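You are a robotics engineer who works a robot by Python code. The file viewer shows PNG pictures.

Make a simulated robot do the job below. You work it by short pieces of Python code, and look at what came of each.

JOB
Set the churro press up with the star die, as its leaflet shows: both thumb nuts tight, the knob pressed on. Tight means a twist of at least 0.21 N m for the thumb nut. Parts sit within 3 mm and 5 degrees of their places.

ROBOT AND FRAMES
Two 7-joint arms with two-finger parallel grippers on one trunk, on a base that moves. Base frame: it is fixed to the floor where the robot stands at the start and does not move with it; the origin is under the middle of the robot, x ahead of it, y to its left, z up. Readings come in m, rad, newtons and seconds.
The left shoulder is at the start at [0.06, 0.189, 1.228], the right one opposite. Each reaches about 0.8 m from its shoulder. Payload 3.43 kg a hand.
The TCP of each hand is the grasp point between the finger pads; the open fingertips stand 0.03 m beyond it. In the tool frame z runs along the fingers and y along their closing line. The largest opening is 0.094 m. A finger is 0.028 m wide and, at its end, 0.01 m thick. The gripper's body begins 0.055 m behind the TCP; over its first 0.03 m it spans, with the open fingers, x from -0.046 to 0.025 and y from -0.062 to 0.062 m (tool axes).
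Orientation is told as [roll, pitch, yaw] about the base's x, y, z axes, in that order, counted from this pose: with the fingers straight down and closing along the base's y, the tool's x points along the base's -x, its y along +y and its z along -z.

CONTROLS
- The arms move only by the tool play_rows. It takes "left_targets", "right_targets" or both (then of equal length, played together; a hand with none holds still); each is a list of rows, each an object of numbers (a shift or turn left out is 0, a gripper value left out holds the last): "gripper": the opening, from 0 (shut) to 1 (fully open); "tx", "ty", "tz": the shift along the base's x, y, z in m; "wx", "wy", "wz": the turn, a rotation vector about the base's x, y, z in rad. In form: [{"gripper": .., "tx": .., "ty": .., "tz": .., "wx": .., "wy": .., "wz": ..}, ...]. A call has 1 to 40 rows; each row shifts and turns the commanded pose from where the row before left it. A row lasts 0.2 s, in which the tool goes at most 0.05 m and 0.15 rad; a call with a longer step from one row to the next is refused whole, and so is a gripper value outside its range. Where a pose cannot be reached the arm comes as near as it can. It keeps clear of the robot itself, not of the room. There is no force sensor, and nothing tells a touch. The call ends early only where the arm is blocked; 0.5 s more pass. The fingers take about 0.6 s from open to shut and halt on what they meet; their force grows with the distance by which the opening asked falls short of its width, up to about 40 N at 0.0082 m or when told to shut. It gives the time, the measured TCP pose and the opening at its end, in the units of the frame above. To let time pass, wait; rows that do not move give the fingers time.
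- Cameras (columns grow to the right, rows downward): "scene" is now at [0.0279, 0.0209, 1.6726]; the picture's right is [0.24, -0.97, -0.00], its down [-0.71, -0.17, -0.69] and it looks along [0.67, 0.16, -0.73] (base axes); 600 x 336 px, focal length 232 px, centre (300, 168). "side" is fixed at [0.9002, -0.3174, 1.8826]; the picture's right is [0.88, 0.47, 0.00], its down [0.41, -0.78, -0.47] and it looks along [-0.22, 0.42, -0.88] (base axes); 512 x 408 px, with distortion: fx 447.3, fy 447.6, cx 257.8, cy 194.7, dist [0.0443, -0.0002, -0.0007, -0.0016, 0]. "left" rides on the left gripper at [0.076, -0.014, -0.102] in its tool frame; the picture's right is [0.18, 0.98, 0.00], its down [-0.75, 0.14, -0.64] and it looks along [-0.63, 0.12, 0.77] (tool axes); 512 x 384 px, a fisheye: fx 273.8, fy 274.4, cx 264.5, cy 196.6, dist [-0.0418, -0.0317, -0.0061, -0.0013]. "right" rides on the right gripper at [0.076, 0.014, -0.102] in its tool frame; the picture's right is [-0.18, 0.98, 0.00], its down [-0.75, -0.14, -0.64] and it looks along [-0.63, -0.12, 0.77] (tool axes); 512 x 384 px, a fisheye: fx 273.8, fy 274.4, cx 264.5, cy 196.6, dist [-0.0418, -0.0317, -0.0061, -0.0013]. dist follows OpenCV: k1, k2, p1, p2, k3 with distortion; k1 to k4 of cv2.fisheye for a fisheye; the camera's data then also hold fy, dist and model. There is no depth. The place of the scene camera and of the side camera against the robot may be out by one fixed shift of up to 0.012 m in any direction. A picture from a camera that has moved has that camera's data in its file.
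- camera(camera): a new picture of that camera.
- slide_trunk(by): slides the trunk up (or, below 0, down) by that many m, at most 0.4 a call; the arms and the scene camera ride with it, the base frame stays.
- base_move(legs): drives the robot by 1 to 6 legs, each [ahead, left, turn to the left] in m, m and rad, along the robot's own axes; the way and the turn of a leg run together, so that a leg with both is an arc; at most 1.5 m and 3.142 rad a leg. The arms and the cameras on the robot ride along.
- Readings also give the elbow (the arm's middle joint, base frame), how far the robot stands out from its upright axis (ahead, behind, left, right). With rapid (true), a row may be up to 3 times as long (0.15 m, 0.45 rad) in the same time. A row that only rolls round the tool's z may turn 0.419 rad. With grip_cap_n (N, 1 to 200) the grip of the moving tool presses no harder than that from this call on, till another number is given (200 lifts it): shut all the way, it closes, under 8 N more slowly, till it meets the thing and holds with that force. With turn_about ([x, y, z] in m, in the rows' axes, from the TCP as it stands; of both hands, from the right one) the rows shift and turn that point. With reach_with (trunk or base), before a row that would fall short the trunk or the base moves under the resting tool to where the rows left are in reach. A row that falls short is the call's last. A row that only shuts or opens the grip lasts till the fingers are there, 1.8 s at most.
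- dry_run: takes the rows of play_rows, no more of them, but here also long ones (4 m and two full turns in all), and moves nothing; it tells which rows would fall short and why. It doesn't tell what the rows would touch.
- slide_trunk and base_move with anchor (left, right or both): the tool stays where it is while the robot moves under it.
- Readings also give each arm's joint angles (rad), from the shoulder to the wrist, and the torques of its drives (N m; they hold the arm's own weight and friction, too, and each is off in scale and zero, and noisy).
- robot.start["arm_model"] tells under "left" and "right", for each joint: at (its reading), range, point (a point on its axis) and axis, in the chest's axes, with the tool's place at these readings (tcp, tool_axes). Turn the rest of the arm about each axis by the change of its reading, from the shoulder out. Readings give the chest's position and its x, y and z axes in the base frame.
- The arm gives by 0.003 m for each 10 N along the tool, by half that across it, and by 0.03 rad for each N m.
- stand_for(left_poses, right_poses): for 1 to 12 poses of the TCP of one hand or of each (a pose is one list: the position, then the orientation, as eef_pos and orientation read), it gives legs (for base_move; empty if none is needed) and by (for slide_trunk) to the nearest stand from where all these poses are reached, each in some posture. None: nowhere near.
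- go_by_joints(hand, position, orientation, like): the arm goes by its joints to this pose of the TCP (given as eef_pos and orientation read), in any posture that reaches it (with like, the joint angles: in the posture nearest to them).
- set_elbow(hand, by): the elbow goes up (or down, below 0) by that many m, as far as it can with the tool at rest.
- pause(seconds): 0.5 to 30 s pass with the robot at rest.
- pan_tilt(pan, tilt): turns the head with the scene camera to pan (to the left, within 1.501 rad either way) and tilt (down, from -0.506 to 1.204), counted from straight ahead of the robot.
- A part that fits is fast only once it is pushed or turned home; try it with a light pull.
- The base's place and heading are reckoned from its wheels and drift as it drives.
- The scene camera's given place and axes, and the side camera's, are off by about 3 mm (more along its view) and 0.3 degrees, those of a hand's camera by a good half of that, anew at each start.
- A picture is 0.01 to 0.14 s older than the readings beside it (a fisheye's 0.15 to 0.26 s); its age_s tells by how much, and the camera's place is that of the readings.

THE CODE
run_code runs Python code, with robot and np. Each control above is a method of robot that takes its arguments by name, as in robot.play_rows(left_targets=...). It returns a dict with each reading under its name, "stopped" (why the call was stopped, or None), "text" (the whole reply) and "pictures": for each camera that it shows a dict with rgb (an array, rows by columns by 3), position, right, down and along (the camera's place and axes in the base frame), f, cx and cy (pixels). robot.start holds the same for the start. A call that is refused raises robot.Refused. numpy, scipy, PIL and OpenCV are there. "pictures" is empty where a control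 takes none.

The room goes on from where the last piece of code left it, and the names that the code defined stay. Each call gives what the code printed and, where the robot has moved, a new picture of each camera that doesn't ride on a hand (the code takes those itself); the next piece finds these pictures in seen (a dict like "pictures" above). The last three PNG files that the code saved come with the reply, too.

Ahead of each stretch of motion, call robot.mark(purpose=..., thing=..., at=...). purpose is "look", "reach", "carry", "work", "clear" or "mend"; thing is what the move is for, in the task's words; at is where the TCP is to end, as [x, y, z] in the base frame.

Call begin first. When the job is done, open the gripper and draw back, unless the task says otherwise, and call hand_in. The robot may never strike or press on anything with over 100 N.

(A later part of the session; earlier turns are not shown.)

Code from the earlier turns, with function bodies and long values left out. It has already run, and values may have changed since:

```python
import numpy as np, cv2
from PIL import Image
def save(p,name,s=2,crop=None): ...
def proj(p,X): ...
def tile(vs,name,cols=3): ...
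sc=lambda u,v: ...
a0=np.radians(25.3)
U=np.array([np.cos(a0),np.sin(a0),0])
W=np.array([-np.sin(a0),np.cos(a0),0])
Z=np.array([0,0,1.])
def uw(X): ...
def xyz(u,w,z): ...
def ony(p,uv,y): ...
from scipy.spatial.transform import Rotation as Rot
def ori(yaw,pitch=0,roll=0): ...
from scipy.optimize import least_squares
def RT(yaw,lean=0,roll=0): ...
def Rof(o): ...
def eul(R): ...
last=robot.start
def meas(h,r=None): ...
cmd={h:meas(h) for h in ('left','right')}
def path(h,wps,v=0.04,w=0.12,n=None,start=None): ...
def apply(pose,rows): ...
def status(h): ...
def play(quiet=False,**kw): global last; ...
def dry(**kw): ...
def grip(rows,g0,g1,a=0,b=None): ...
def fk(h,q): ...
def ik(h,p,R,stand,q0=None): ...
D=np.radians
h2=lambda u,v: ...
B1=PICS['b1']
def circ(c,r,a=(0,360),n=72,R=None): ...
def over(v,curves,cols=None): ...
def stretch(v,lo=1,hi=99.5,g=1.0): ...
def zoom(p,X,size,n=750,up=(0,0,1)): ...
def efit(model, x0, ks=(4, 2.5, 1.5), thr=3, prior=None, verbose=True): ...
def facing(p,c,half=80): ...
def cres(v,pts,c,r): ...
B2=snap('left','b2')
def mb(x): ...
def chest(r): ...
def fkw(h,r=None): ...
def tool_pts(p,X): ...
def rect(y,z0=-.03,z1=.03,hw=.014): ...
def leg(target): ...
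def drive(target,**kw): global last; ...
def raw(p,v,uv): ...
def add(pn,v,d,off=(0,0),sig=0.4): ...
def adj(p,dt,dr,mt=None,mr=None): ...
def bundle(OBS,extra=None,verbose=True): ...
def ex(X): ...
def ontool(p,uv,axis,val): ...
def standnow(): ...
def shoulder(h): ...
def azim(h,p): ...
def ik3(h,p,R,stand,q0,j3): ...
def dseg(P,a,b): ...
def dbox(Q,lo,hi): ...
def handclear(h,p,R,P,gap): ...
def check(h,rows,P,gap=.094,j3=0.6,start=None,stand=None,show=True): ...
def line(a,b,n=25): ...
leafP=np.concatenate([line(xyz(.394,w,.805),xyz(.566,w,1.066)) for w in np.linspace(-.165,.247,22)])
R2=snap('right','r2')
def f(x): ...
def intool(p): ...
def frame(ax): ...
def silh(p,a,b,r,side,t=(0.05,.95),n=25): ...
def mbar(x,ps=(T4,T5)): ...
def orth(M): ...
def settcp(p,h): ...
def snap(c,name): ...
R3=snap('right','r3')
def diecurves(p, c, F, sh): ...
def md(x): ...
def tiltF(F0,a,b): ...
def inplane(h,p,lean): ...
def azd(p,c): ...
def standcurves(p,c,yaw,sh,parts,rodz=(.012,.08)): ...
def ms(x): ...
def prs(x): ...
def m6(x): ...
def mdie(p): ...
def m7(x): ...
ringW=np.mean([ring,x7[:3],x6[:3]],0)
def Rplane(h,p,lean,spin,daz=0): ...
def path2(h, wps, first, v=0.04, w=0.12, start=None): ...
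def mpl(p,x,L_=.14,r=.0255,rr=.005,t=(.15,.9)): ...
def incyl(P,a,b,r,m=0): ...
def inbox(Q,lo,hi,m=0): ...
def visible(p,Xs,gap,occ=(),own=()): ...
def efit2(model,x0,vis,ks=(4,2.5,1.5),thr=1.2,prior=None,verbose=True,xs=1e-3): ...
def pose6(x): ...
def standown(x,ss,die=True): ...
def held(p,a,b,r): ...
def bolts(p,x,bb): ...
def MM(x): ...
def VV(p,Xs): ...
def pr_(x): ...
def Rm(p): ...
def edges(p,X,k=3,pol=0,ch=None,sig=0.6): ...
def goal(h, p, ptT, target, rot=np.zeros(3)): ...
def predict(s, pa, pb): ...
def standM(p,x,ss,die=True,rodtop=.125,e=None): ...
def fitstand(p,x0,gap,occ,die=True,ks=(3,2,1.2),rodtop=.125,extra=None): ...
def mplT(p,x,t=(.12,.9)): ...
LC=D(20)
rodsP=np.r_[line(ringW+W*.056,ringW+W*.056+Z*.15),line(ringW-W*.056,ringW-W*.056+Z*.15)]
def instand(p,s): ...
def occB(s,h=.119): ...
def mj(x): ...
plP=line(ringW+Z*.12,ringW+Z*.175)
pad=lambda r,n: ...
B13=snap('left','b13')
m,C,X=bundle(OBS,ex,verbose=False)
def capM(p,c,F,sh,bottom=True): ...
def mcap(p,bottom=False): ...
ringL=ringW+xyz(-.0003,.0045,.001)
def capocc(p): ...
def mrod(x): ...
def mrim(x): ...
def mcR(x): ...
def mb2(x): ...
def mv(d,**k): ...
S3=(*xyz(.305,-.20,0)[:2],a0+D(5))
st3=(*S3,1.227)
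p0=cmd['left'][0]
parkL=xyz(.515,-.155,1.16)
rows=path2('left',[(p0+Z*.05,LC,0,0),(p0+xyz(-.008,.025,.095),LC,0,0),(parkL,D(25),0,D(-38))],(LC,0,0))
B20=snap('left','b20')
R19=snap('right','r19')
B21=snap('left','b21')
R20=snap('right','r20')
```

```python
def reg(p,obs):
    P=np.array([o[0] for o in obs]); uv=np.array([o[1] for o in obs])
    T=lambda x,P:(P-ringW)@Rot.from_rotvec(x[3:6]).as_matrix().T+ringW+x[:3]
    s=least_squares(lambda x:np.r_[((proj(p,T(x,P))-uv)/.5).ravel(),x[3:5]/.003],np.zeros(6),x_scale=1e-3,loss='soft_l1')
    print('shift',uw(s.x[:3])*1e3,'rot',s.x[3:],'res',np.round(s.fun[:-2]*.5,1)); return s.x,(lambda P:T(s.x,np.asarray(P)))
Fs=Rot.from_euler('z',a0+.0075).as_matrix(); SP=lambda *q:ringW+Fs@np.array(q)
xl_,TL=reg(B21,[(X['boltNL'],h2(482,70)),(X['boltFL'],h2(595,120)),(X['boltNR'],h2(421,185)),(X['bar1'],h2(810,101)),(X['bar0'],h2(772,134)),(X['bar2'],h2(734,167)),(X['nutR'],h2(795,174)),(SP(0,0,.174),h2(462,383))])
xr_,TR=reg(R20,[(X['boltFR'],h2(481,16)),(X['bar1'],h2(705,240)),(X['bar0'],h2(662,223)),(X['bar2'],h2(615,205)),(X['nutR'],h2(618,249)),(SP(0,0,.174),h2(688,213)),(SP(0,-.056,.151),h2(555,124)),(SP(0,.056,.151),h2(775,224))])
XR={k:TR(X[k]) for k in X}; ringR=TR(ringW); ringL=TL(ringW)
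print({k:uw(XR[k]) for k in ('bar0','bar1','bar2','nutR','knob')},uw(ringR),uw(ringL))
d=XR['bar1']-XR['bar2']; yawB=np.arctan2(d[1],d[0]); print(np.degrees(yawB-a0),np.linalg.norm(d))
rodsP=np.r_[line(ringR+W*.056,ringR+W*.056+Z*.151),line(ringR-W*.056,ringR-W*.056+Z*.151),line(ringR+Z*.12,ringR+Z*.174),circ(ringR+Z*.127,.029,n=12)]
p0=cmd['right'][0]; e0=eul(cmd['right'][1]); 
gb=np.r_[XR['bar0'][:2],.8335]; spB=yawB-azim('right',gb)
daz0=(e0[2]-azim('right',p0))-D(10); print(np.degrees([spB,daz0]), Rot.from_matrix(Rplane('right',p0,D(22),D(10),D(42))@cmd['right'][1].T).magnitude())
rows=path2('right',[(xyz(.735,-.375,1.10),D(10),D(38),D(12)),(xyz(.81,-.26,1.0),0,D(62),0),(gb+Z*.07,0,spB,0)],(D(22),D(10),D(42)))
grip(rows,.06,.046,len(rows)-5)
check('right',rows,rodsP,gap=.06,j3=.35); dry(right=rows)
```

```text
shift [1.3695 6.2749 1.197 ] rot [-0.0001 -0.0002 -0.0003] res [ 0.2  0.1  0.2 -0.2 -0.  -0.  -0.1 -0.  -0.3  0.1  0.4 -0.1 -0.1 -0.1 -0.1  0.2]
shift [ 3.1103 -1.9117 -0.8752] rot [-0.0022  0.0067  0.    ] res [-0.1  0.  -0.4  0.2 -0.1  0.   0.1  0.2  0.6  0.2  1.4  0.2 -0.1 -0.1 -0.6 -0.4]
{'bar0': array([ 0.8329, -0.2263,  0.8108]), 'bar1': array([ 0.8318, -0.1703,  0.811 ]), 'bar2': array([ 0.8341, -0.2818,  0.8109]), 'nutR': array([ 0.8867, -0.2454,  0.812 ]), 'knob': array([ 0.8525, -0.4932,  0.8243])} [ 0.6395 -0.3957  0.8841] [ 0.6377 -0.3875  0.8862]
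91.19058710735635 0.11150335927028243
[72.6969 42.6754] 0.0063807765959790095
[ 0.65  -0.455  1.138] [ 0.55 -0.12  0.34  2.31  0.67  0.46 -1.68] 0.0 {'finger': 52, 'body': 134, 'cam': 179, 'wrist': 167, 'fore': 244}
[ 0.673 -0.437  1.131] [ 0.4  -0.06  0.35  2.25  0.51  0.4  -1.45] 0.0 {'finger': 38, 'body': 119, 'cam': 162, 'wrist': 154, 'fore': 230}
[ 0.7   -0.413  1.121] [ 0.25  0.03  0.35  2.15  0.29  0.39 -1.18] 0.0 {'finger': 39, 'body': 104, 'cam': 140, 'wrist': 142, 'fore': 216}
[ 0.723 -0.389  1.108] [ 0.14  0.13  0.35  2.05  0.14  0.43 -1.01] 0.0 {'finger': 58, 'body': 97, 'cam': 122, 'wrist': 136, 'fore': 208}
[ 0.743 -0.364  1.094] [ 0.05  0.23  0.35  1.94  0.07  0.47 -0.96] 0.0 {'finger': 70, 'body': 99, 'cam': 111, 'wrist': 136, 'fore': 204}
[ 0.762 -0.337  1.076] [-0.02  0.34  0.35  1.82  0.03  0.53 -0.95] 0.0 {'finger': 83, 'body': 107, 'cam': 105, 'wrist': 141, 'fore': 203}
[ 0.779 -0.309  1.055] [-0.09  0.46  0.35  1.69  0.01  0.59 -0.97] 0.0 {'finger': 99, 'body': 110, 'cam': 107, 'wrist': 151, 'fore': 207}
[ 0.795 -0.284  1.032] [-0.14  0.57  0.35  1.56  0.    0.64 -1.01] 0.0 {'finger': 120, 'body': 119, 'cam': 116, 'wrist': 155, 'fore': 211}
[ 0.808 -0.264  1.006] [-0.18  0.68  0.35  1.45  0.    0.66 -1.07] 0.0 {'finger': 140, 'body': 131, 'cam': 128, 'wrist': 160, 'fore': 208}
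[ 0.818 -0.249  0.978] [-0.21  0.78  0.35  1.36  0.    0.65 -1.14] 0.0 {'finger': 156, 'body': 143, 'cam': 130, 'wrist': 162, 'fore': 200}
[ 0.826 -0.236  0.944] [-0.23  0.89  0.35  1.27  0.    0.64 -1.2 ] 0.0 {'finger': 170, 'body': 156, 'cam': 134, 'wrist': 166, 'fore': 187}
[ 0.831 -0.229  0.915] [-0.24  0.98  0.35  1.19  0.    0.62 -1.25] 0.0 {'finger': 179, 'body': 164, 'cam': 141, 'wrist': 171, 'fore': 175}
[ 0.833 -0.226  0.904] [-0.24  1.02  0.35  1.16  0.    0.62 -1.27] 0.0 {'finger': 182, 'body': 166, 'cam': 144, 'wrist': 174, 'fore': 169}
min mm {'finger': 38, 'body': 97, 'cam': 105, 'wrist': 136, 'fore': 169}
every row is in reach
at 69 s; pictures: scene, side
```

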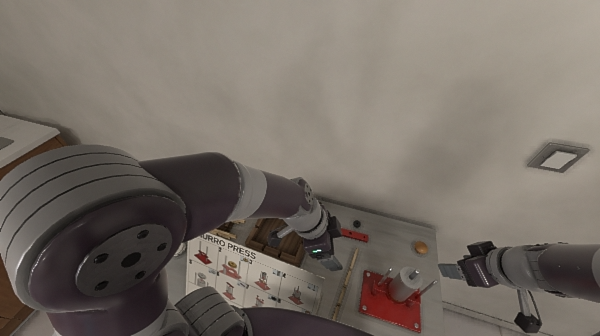

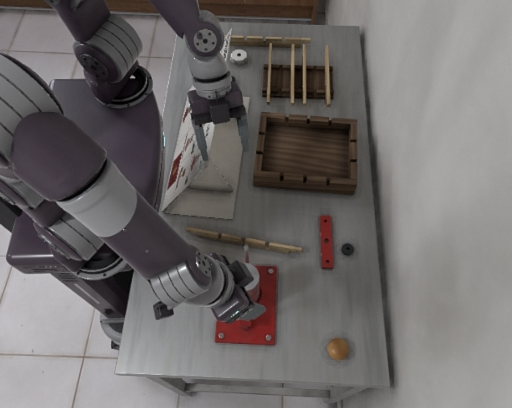

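```python
grip(rows,.06,.04,len(rows)-6)
robot.mark(purpose="reach",thing="crossbar",at=list(gb))
play(right=rows)
R21=snap('right','r21'); save(R21,'r.png',2)
def barM(p,c,F,sh,e):
    hl,hw,th,r0,r1=sh; T=lambda Q:c+np.asarray(Q,float)@F.T; o=[]
    o+=[T(circ([0,0,0],r0,(0,345),24))]+[T(circ([0,s_*.056,0],r1,(0,340),18)) for s_ in (1,-1)]
    for s_ in (1,-1):
        o.append(T(line([s_*hw,-hl+.003,0],[s_*hw,hl-.003,0],50))); o.append(T(line([-hw+.003,s_*hl,0],[hw-.003,s_*hl,0],10)))
        if s_*e[0]>hw+.03: o.append(T(line([s_*hw,-hl+.003,-th],[s_*hw,hl-.003,-th],40)))
        if s_*e[1]>hl+.03: o.append(T(line([-hw+.003,s_*hl,-th],[hw-.003,s_*hl,-th],10)))
    return [(p,a,0) for a in o]
BS=np.array([.069,.013,.012,.0065,.0045])
x0=np.r_[XR['bar0'],0,0,yawB-D(90)-a0]; c,F=pose6(x0); e=F.T@(R21['position']-c)
v=zoom(R21,XR['bar0'],.16,1300)
Image.fromarray(over(v,[a[1] for a in barM(R21,c,F,BS,e)],[0]*20)['rgb']).save('z.png')
```

```text
right t 72.3 pos [0.849  0.153  0.9052] uw [ 0.833  -0.2245  0.9052] err mm [-0.8  1.7  1.7] rot [0.004  0.0009 0.0019] gap 0.0395 
  q [-0.243, 1.108, 0.126, 1.321, 0.003, 0.581, -1.274] tq [-0.05, -15.25, -14.11, -4.26, -0.04, 0.01, 0.0] stopped None
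r21 camtcp-cmd [-0.6  1.1  0.7] [0.0037 0.0003 0.0021] read-cmd [-0.8  1.7  1.7]
at 72 s; pictures: scene, side, r.png, z.png
```

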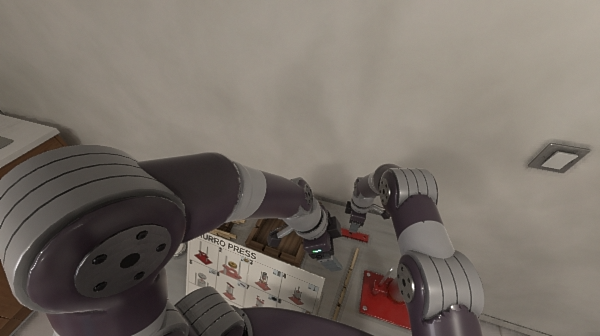

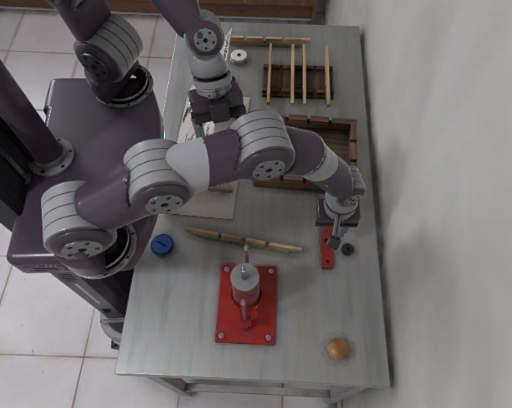

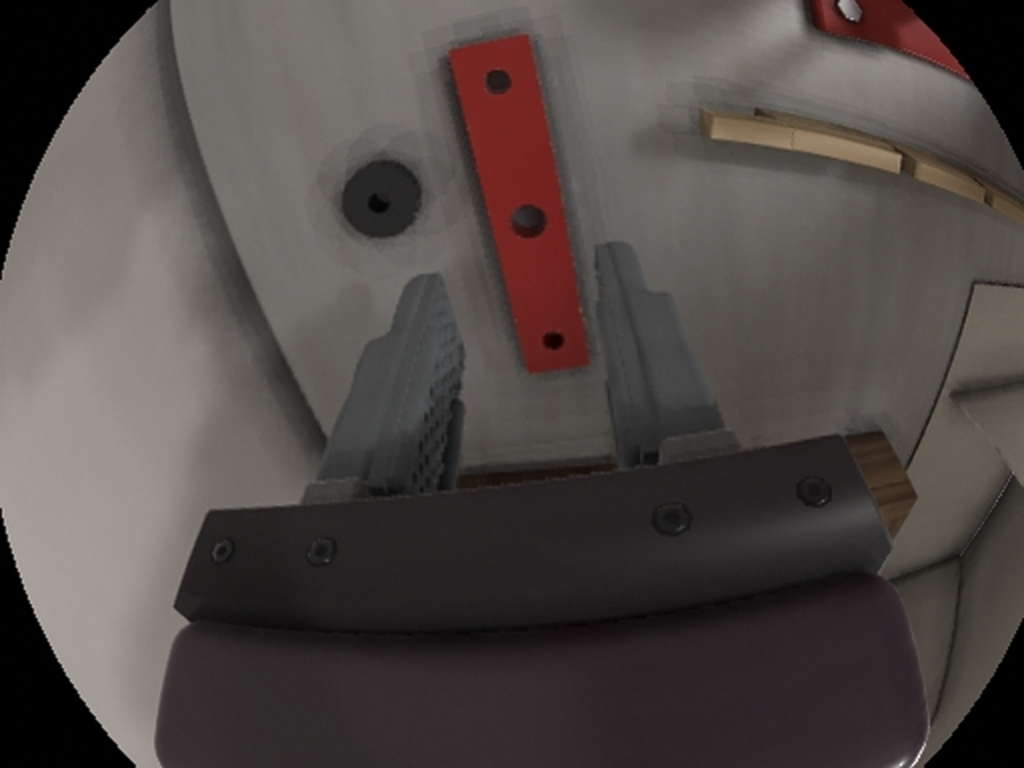

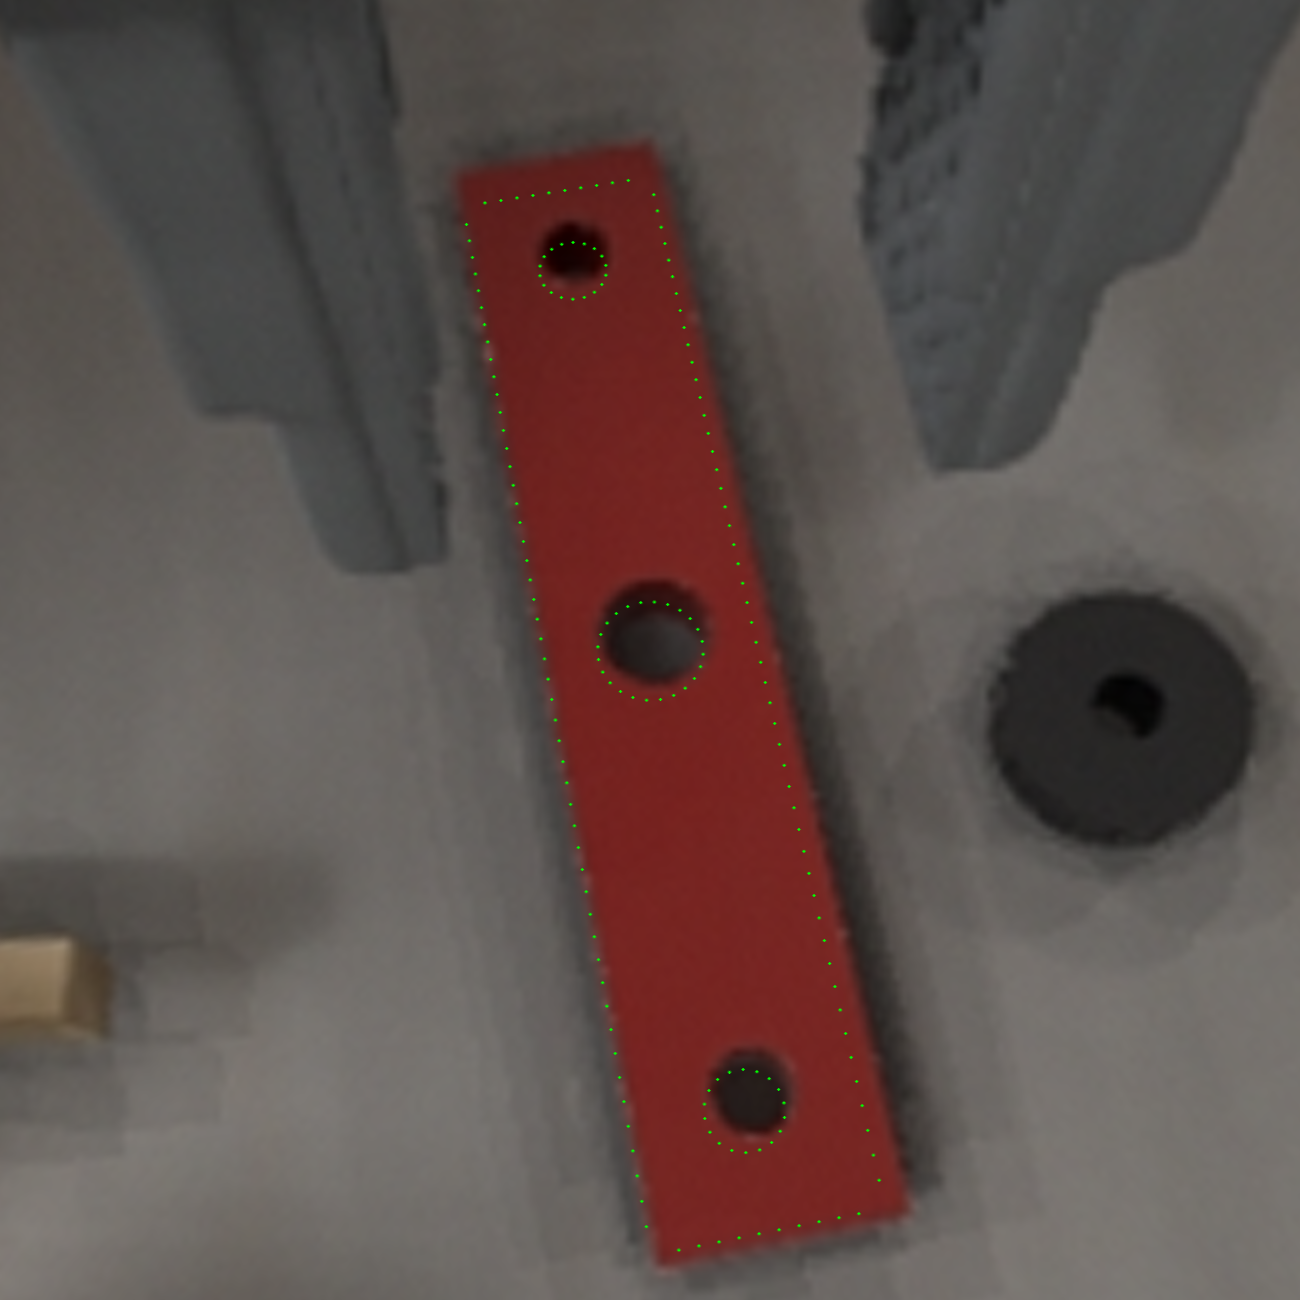

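```python
def fitbar(p,x0,gap,shape=False,ks=(3,2,1.2),occ=(),tiltprior=.003):
    c,F=pose6(x0); e=F.T@(p['position']-c)
    mdl=lambda x:barM(p,*pose6(x),(np.r_[x[6:8],BS[2],x[8:10]] if shape else BS),e)
    x,cur=efit2(mdl,np.r_[x0,BS[[0,1,3,4]]] if shape else x0,lambda p_,Xs:visible(p_,Xs,gap,occ),ks=ks,prior=lambda x:(x[3:5]-x0[3:5])/tiltprior*.3)
    return x,[a[1] for a in cur]
BS[:2]=[.072,.014]
x0[:3]+=W*.0027
xbar,cur=fitbar(R21,x0,.04,True); print(xbar,uw(xbar[:3])); BS[[0,1,3,4]]=xbar[6:]
Image.fromarray(over(v,cur,[0]*20)['rgb']).save('z.png')
vs=[stretch(zoom(p,q,.05,600),0.5,70,.6) for p,q in ((R21,XR['nutR']),(R3,X['nutR']),(R2,X['nutR']),(B13,X['nutR']),(B2,[.358,.505,.812]),(B1,[.358,.505,.812]))]
tile(vs,'z2.png',3)
```

```text
rms 0.25 med 0.09 n 181
[ 0.8499  0.1533  0.8126 -0.0004 -0.0003  0.0267  0.072   0.014   0.0068  0.0045] [ 0.8339 -0.2246  0.8126]
at 72 s; pictures: z.png, z2.png
```

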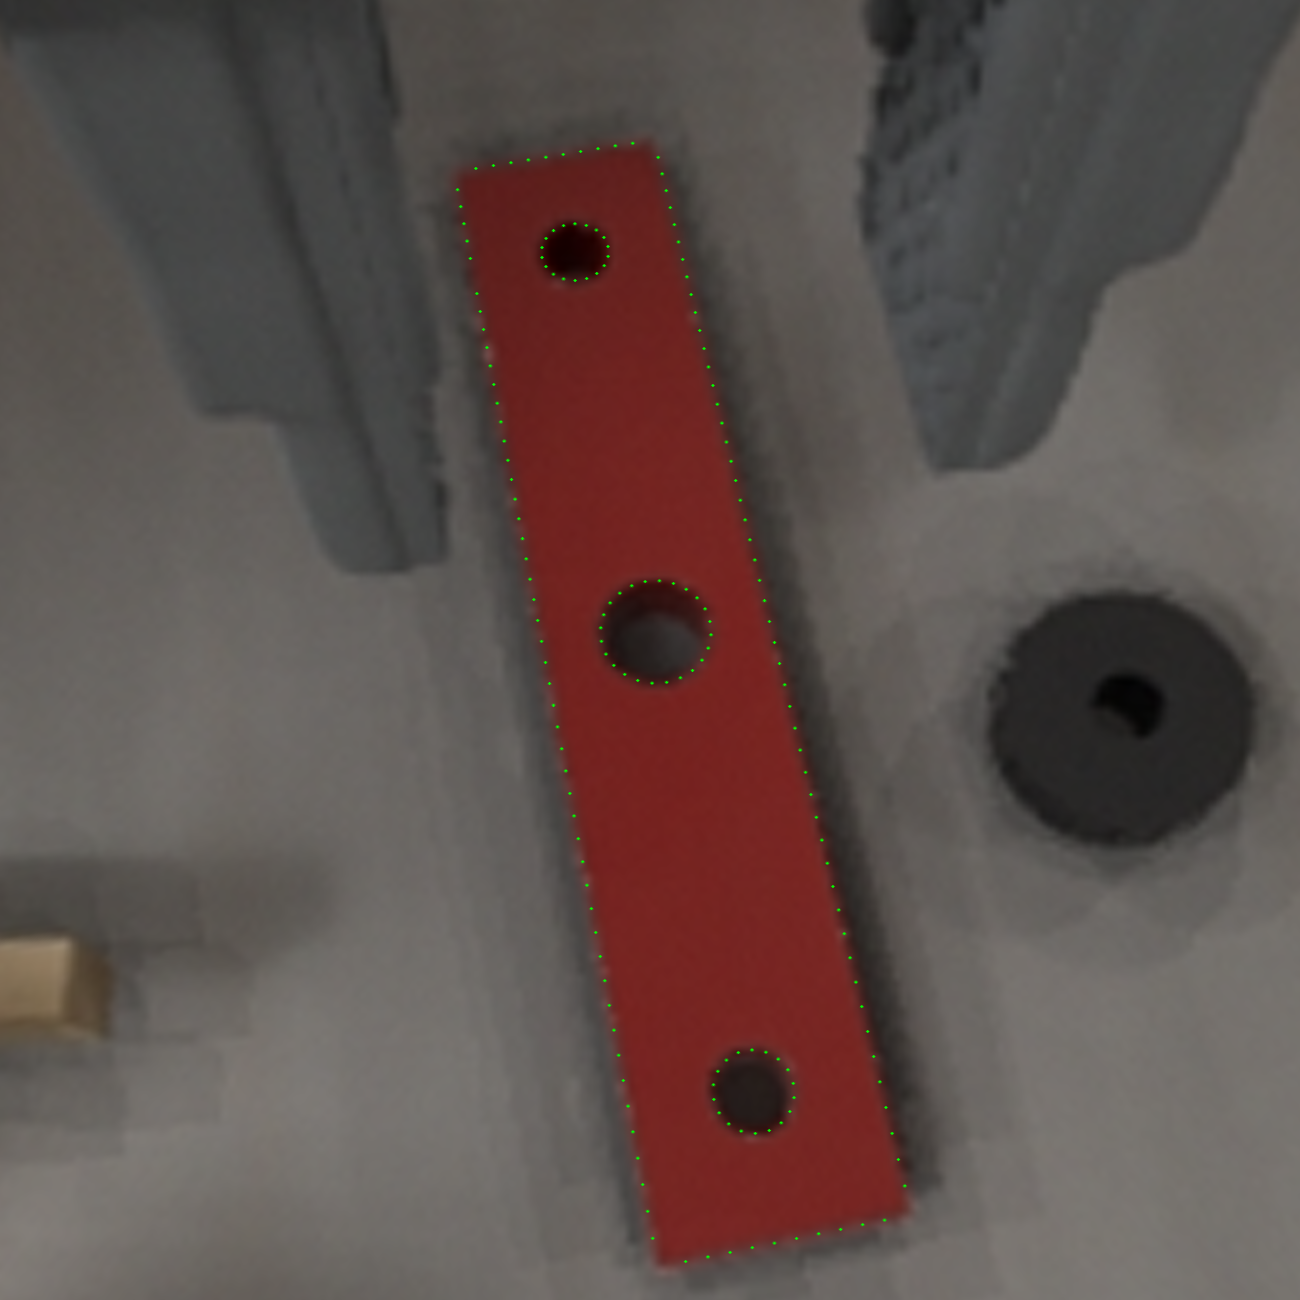

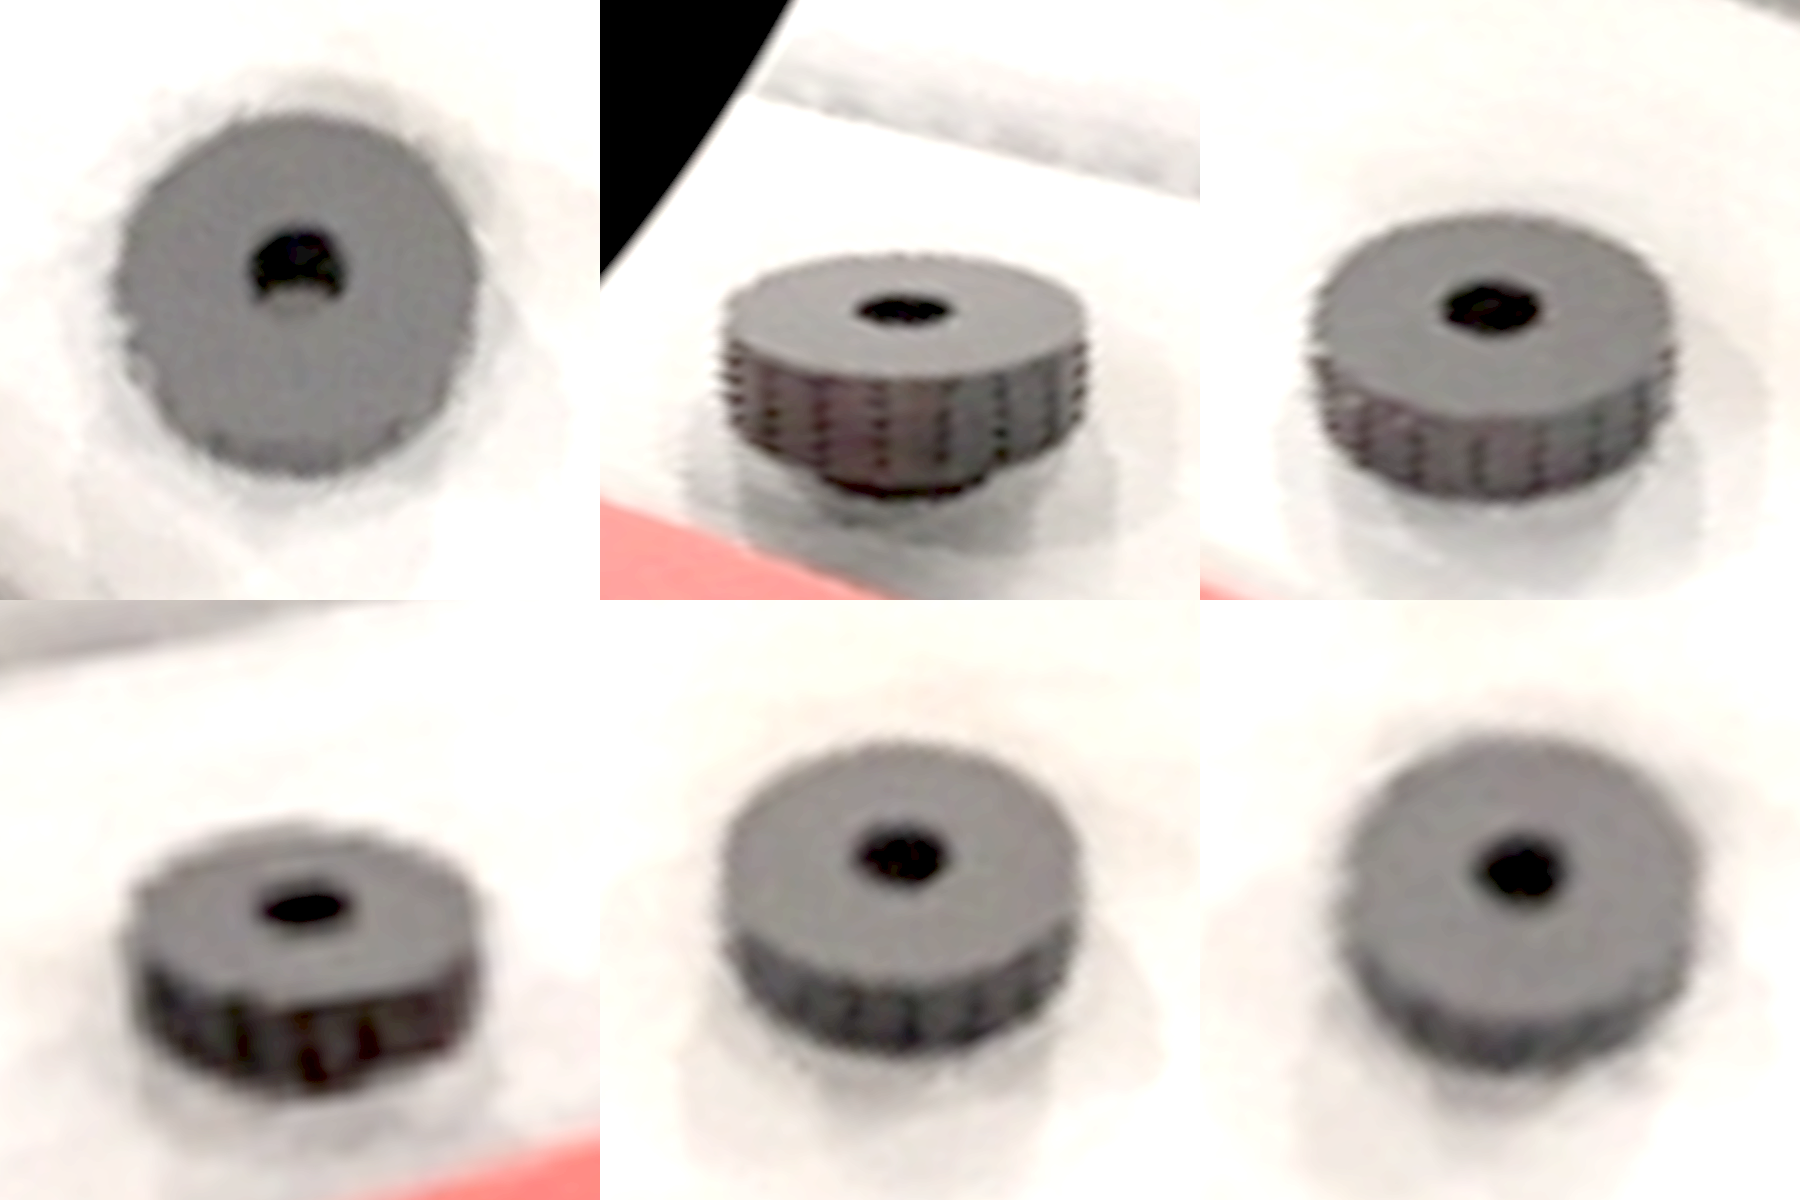

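```python
c,F=pose6(xbar); tp,tR=R21['tcp']
ytool=np.arctan2(-tR[1,0],-tR[0,0]); ybar=np.arctan2(F[1,1],F[0,1]); print(np.degrees([ytool-a0,ybar-a0]))
g1,R1_=goal('right',R21,np.array([0.0005,-.001,.029]),c-Z*.009,np.array([0,0,ybar-ytool]))
robot.mark(purpose="reach",thing="crossbar",at=list(g1))
play(right=path('right',[(g1+Z*.025,R1_),(g1,R1_)],v=.018))
R22=snap('right','r22')
xb2,cur=fitbar(R22,predict(xbar[:6],R21,R22),.04,ks=(4,2,1.2))
tp,tR=R22['tcp']; c,F=pose6(xb2); print('bar top centre in tool',tR.T@(c-tp),'axis',tR.T@F[:,1])
Image.fromarray(over(zoom(R22,c-W*.01,.17,1300),cur,[0]*20)['rgb']).save('z.png')
```

```text
[91.3106 91.5271]
right t 73.9 pos [0.8497 0.1526 0.8318] uw [ 0.8334 -0.2252  0.8318] err mm [ 0.4  0.5 -0.1] rot [ 0.004   0.0009 -0.0019] gap 0.0395 
  q [-0.244, 1.311, 0.133, 1.162, 0.003, 0.531, -1.274] tq [0.33, -14.75, -13.54, -4.46, -0.1, -0.04, -0.07] stopped None
r22 camtcp-cmd [-0.4  1.5  0.7] [0.0032 0.0007 0.0001] read-cmd [ 0.4  0.5 -0.1]
rms 0.32 med 0.16 n 138
bar top centre in tool [-0.0011  0.0007  0.0201] axis [-1.      0.0055  0.0056]
at 74 s; pictures: scene, side, z.png
```

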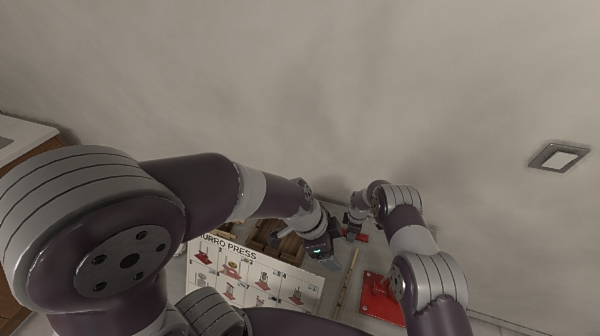

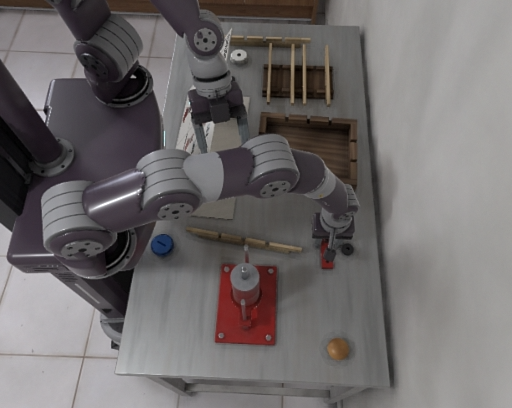

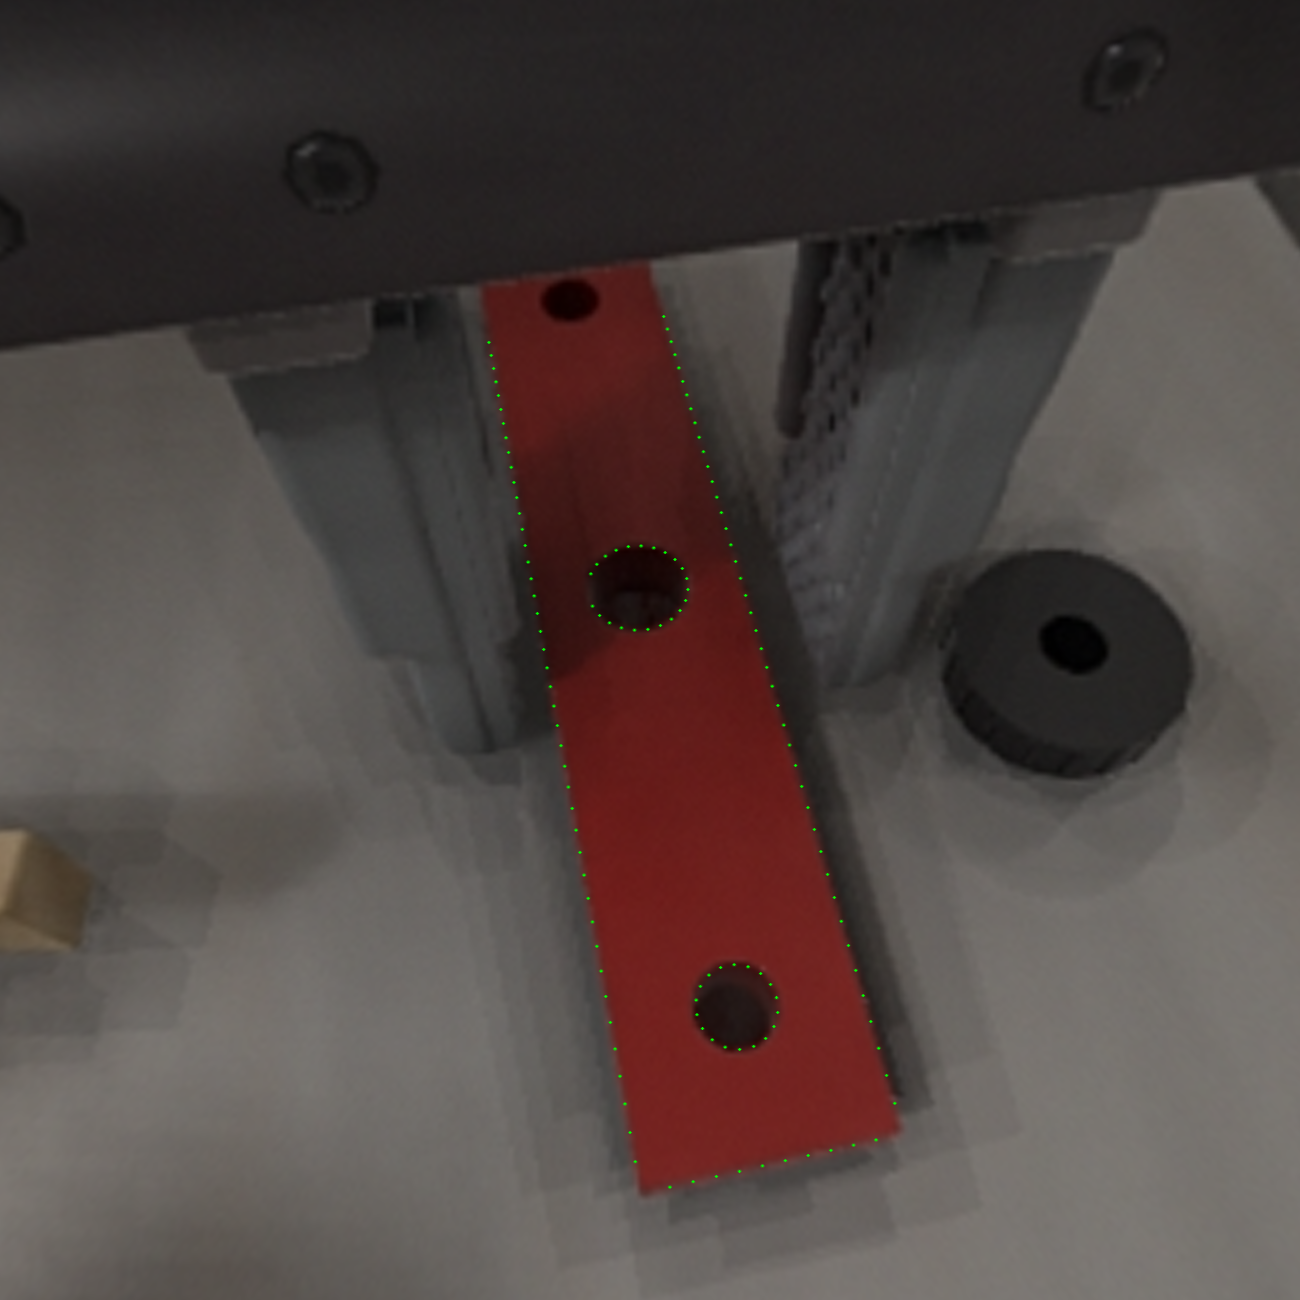

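```python
def visible(p,Xs,gap,occ=(),own=()):
    d=p['position']-Xs; Ln=np.linalg.norm(d,axis=1); s=np.arange(.0025,Ln.max(),.001)
    P=Xs[:,None]+(d/Ln[:,None])[:,None]*np.minimum(s[None,:,None],Ln[:,None,None])
    hit=np.zeros(P.shape[:2],bool)
    if 'tcp' in p and gap is not None:
        Q=(P-p['tcp'][0])@p['tcp'][1]; A=Q.copy(); A[...,1]=abs(A[...,1]); g=gap/2
        hit|=inbox(A,[-.015,g-.001,0],[.017,g+.013,.032],.001)|inbox(A,[-.016,g-.001,-.06],[.017,g+.019,.004],.001)|inbox(Q,[-.046,-.056,-.11],[.0225,.056,-.055])
    for o in occ: hit|=o(P) if callable(o) else incyl(P,*o,.0012)
    for f in own: hit|=f(P)
    uv=proj(p,Xs); h_,w_=p['rgb'].shape[:2]
    ok=(uv[:,0]>4)&(uv[:,0]<w_-5)&(uv[:,1]>4)&(uv[:,1]<h_-5)
    if p.get('model')=='fisheye': ok&=np.hypot(uv[:,0]-p['cx'],uv[:,1]-p['cy'])<255
    return ok&~hit.any(1)
play(right=[dict(gripper=0.0)],grip_cap_n=30)
R23=snap('right','r23')
xb3,cur=fitbar(R23,predict(xb2,R22,R23),.028,ks=(4,2,1.2))
tp,tR=R23['tcp']; c,F=pose6(xb3); barT=tR.T@(c-tp); barF=tR.T@F; print(barT,barF)
yawSt=a0+.0085; Fs=Rot.from_euler('z',yawSt).as_matrix()
rot=Rot.from_matrix(Fs@F.T).as_rotvec(); print(rot)
hov,Rh=goal('right',R23,barT,ringR+Z*.195+xyz(-.001,0,0),rot*[0,0,1])
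p0=cmd['right'][0]; Rr=cmd['right'][1]
rows=path('right',[(p0+Z*.05,Rr),(xyz(.805,-.265,1.0),Rr),(xyz(.735,-.345,1.105),Rh),(hov+Z*.008+U*.025,Rh),(hov,Rh)])
check('right',rows,rodsP,gap=.028,j3=.15,show=False)
pp=cmd['right']; o=[]
for r in rows:
    pp=apply(pp,[r]); Q=((rodsP-pp[0])@pp[1]-barT)@barF; o.append(int(1e3*dbox(Q,[-.014,-.072,-.012],[.014,.072,0]).min()))
print(o); dry(right=rows)
```

```text
right t 74.9 pos [0.8498 0.1524 0.8318] uw [ 0.8334 -0.2254  0.8318] err mm [ 0.5  0.3 -0.1] rot [ 0.0022  0.0022 -0.0019] gap 0.0274 
  q [-0.243, 1.311, 0.133, 1.162, 0.003, 0.532, -1.274] tq [-0.16, -15.29, -13.87, -4.12, -0.21, 0.1, 0.04] stopped None
r23 camtcp-cmd [-0.3  1.3  0.8] [0.0023 0.0015 0.0001] read-cmd [ 0.5  0.3 -0.1]
rms 0.35 med 0.14 n 116
[-0.0013 -0.001   0.0186] [[-0.0025 -1.     -0.0072]
 [-1.      0.0025  0.0014]
 [-0.0014  0.0073 -1.    ]]
[ 0.0036  0.003  -0.0187]
min mm {'finger': 13, 'body': 93, 'cam': 134, 'wrist': 118, 'fore': 139}
[196, 189, 184, 175, 159, 136, 115, 99, 91, 82, 55, 26, 12, 8]
every row is in reach
at 75 s; pictures: scene, side
```

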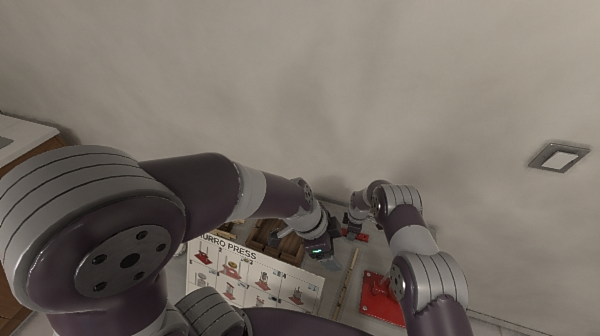

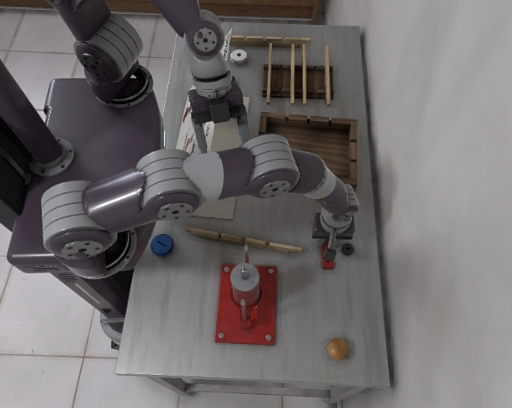

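```python
robot.mark(purpose="carry",thing="crossbar",at=list(hov-Z*.056))
play(right=rows)
R24=snap('right','r24'); B22=snap('left','b22')
def barpose(p):
    c=tool_pts(p,barT); F=p['tcp'][1]@barF; return np.r_[c,Rot.from_matrix(F@Rot.from_euler('z',-a0).as_matrix()).as_rotvec()]
def occbar(x):
    c,F=pose6(x); return lambda P:inbox((P-c)@F,[-.014,-.072,-.012],[.014,.072,0],.0012)
xb4,curB=fitbar(R24,barpose(R24),.028,ks=(3,2,1.2),tiltprior=.01)
tp,tR=R24['tcp']; c,F=pose6(xb4); print(tR.T@(c-tp),tR.T@F)
def capcurves(p,x):
    c,F=pose6(x); return [(p,circ(c+F[:,2]*.1265,.029,(0,355),60,F),0)]
g=np.r_[ringR,0,0,.0085]
s24,curR=fitstand(R24,g,.028,occB(g,.124)+[occbar(xb4)],die=False,rodtop=.13,ks=(4,2,1.2))
g=np.r_[ringL,0,0,.0075]
s22,curL=fitstand(B22,g,.072,occB(g,.126),die=False,rodtop=.13,ks=(4,2,1.2))
tile([over(zoom(R24,ringR+Z*.15,.2,900),curB+curR,[1]*len(curB)+[0]*99),over(zoom(B22,ringL+Z*.1,.3,900),curL,[0]*99),zoom(R24,ringR+Z*.15,.2,900),zoom(B22,ringL+Z*.16,.14,900)],'z.png',2)
```

```text
right t 78.2 pos [ 0.7432 -0.0865  1.0982] uw [ 0.6349 -0.3958  1.0982] err mm [-3.1  1.3  1.3] rot [-0.0027  0.0009  0.0018] gap 0.0274 
  q [0.145, 0.091, 0.272, 2.281, -0.003, 0.499, -1.642] tq [0.19, -6.78, -10.77, -4.59, 0.02, 0.03, -0.06] stopped None
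r24 camtcp-cmd [-0.4  1.   0.3] [-0.002   0.0025  0.0035] read-cmd [-3.1  1.3  1.3]
b22 camtcp-cmd [0.1 0.5 0.9] [-0.0018 -0.0031  0.0015] read-cmd [ 0.3 -0.4  0.5]
rms 0.43 med 0.25 n 119
[-0.0007 -0.0007  0.0175] [[ 0.0008 -0.9998 -0.0175]
 [-1.     -0.0007 -0.0068]
 [ 0.0068  0.0175 -0.9998]]
rms 0.43 med 0.21 n 164
stand [ 0.6376 -0.3927  0.8828] [-0.0181  0.0006  0.0086]
rms 0.44 med 0.23 n 288
stand [ 0.6383 -0.3872  0.8845] [0.0075 0.0027 0.0079]
at 78 s; pictures: scene, side, z.png
```

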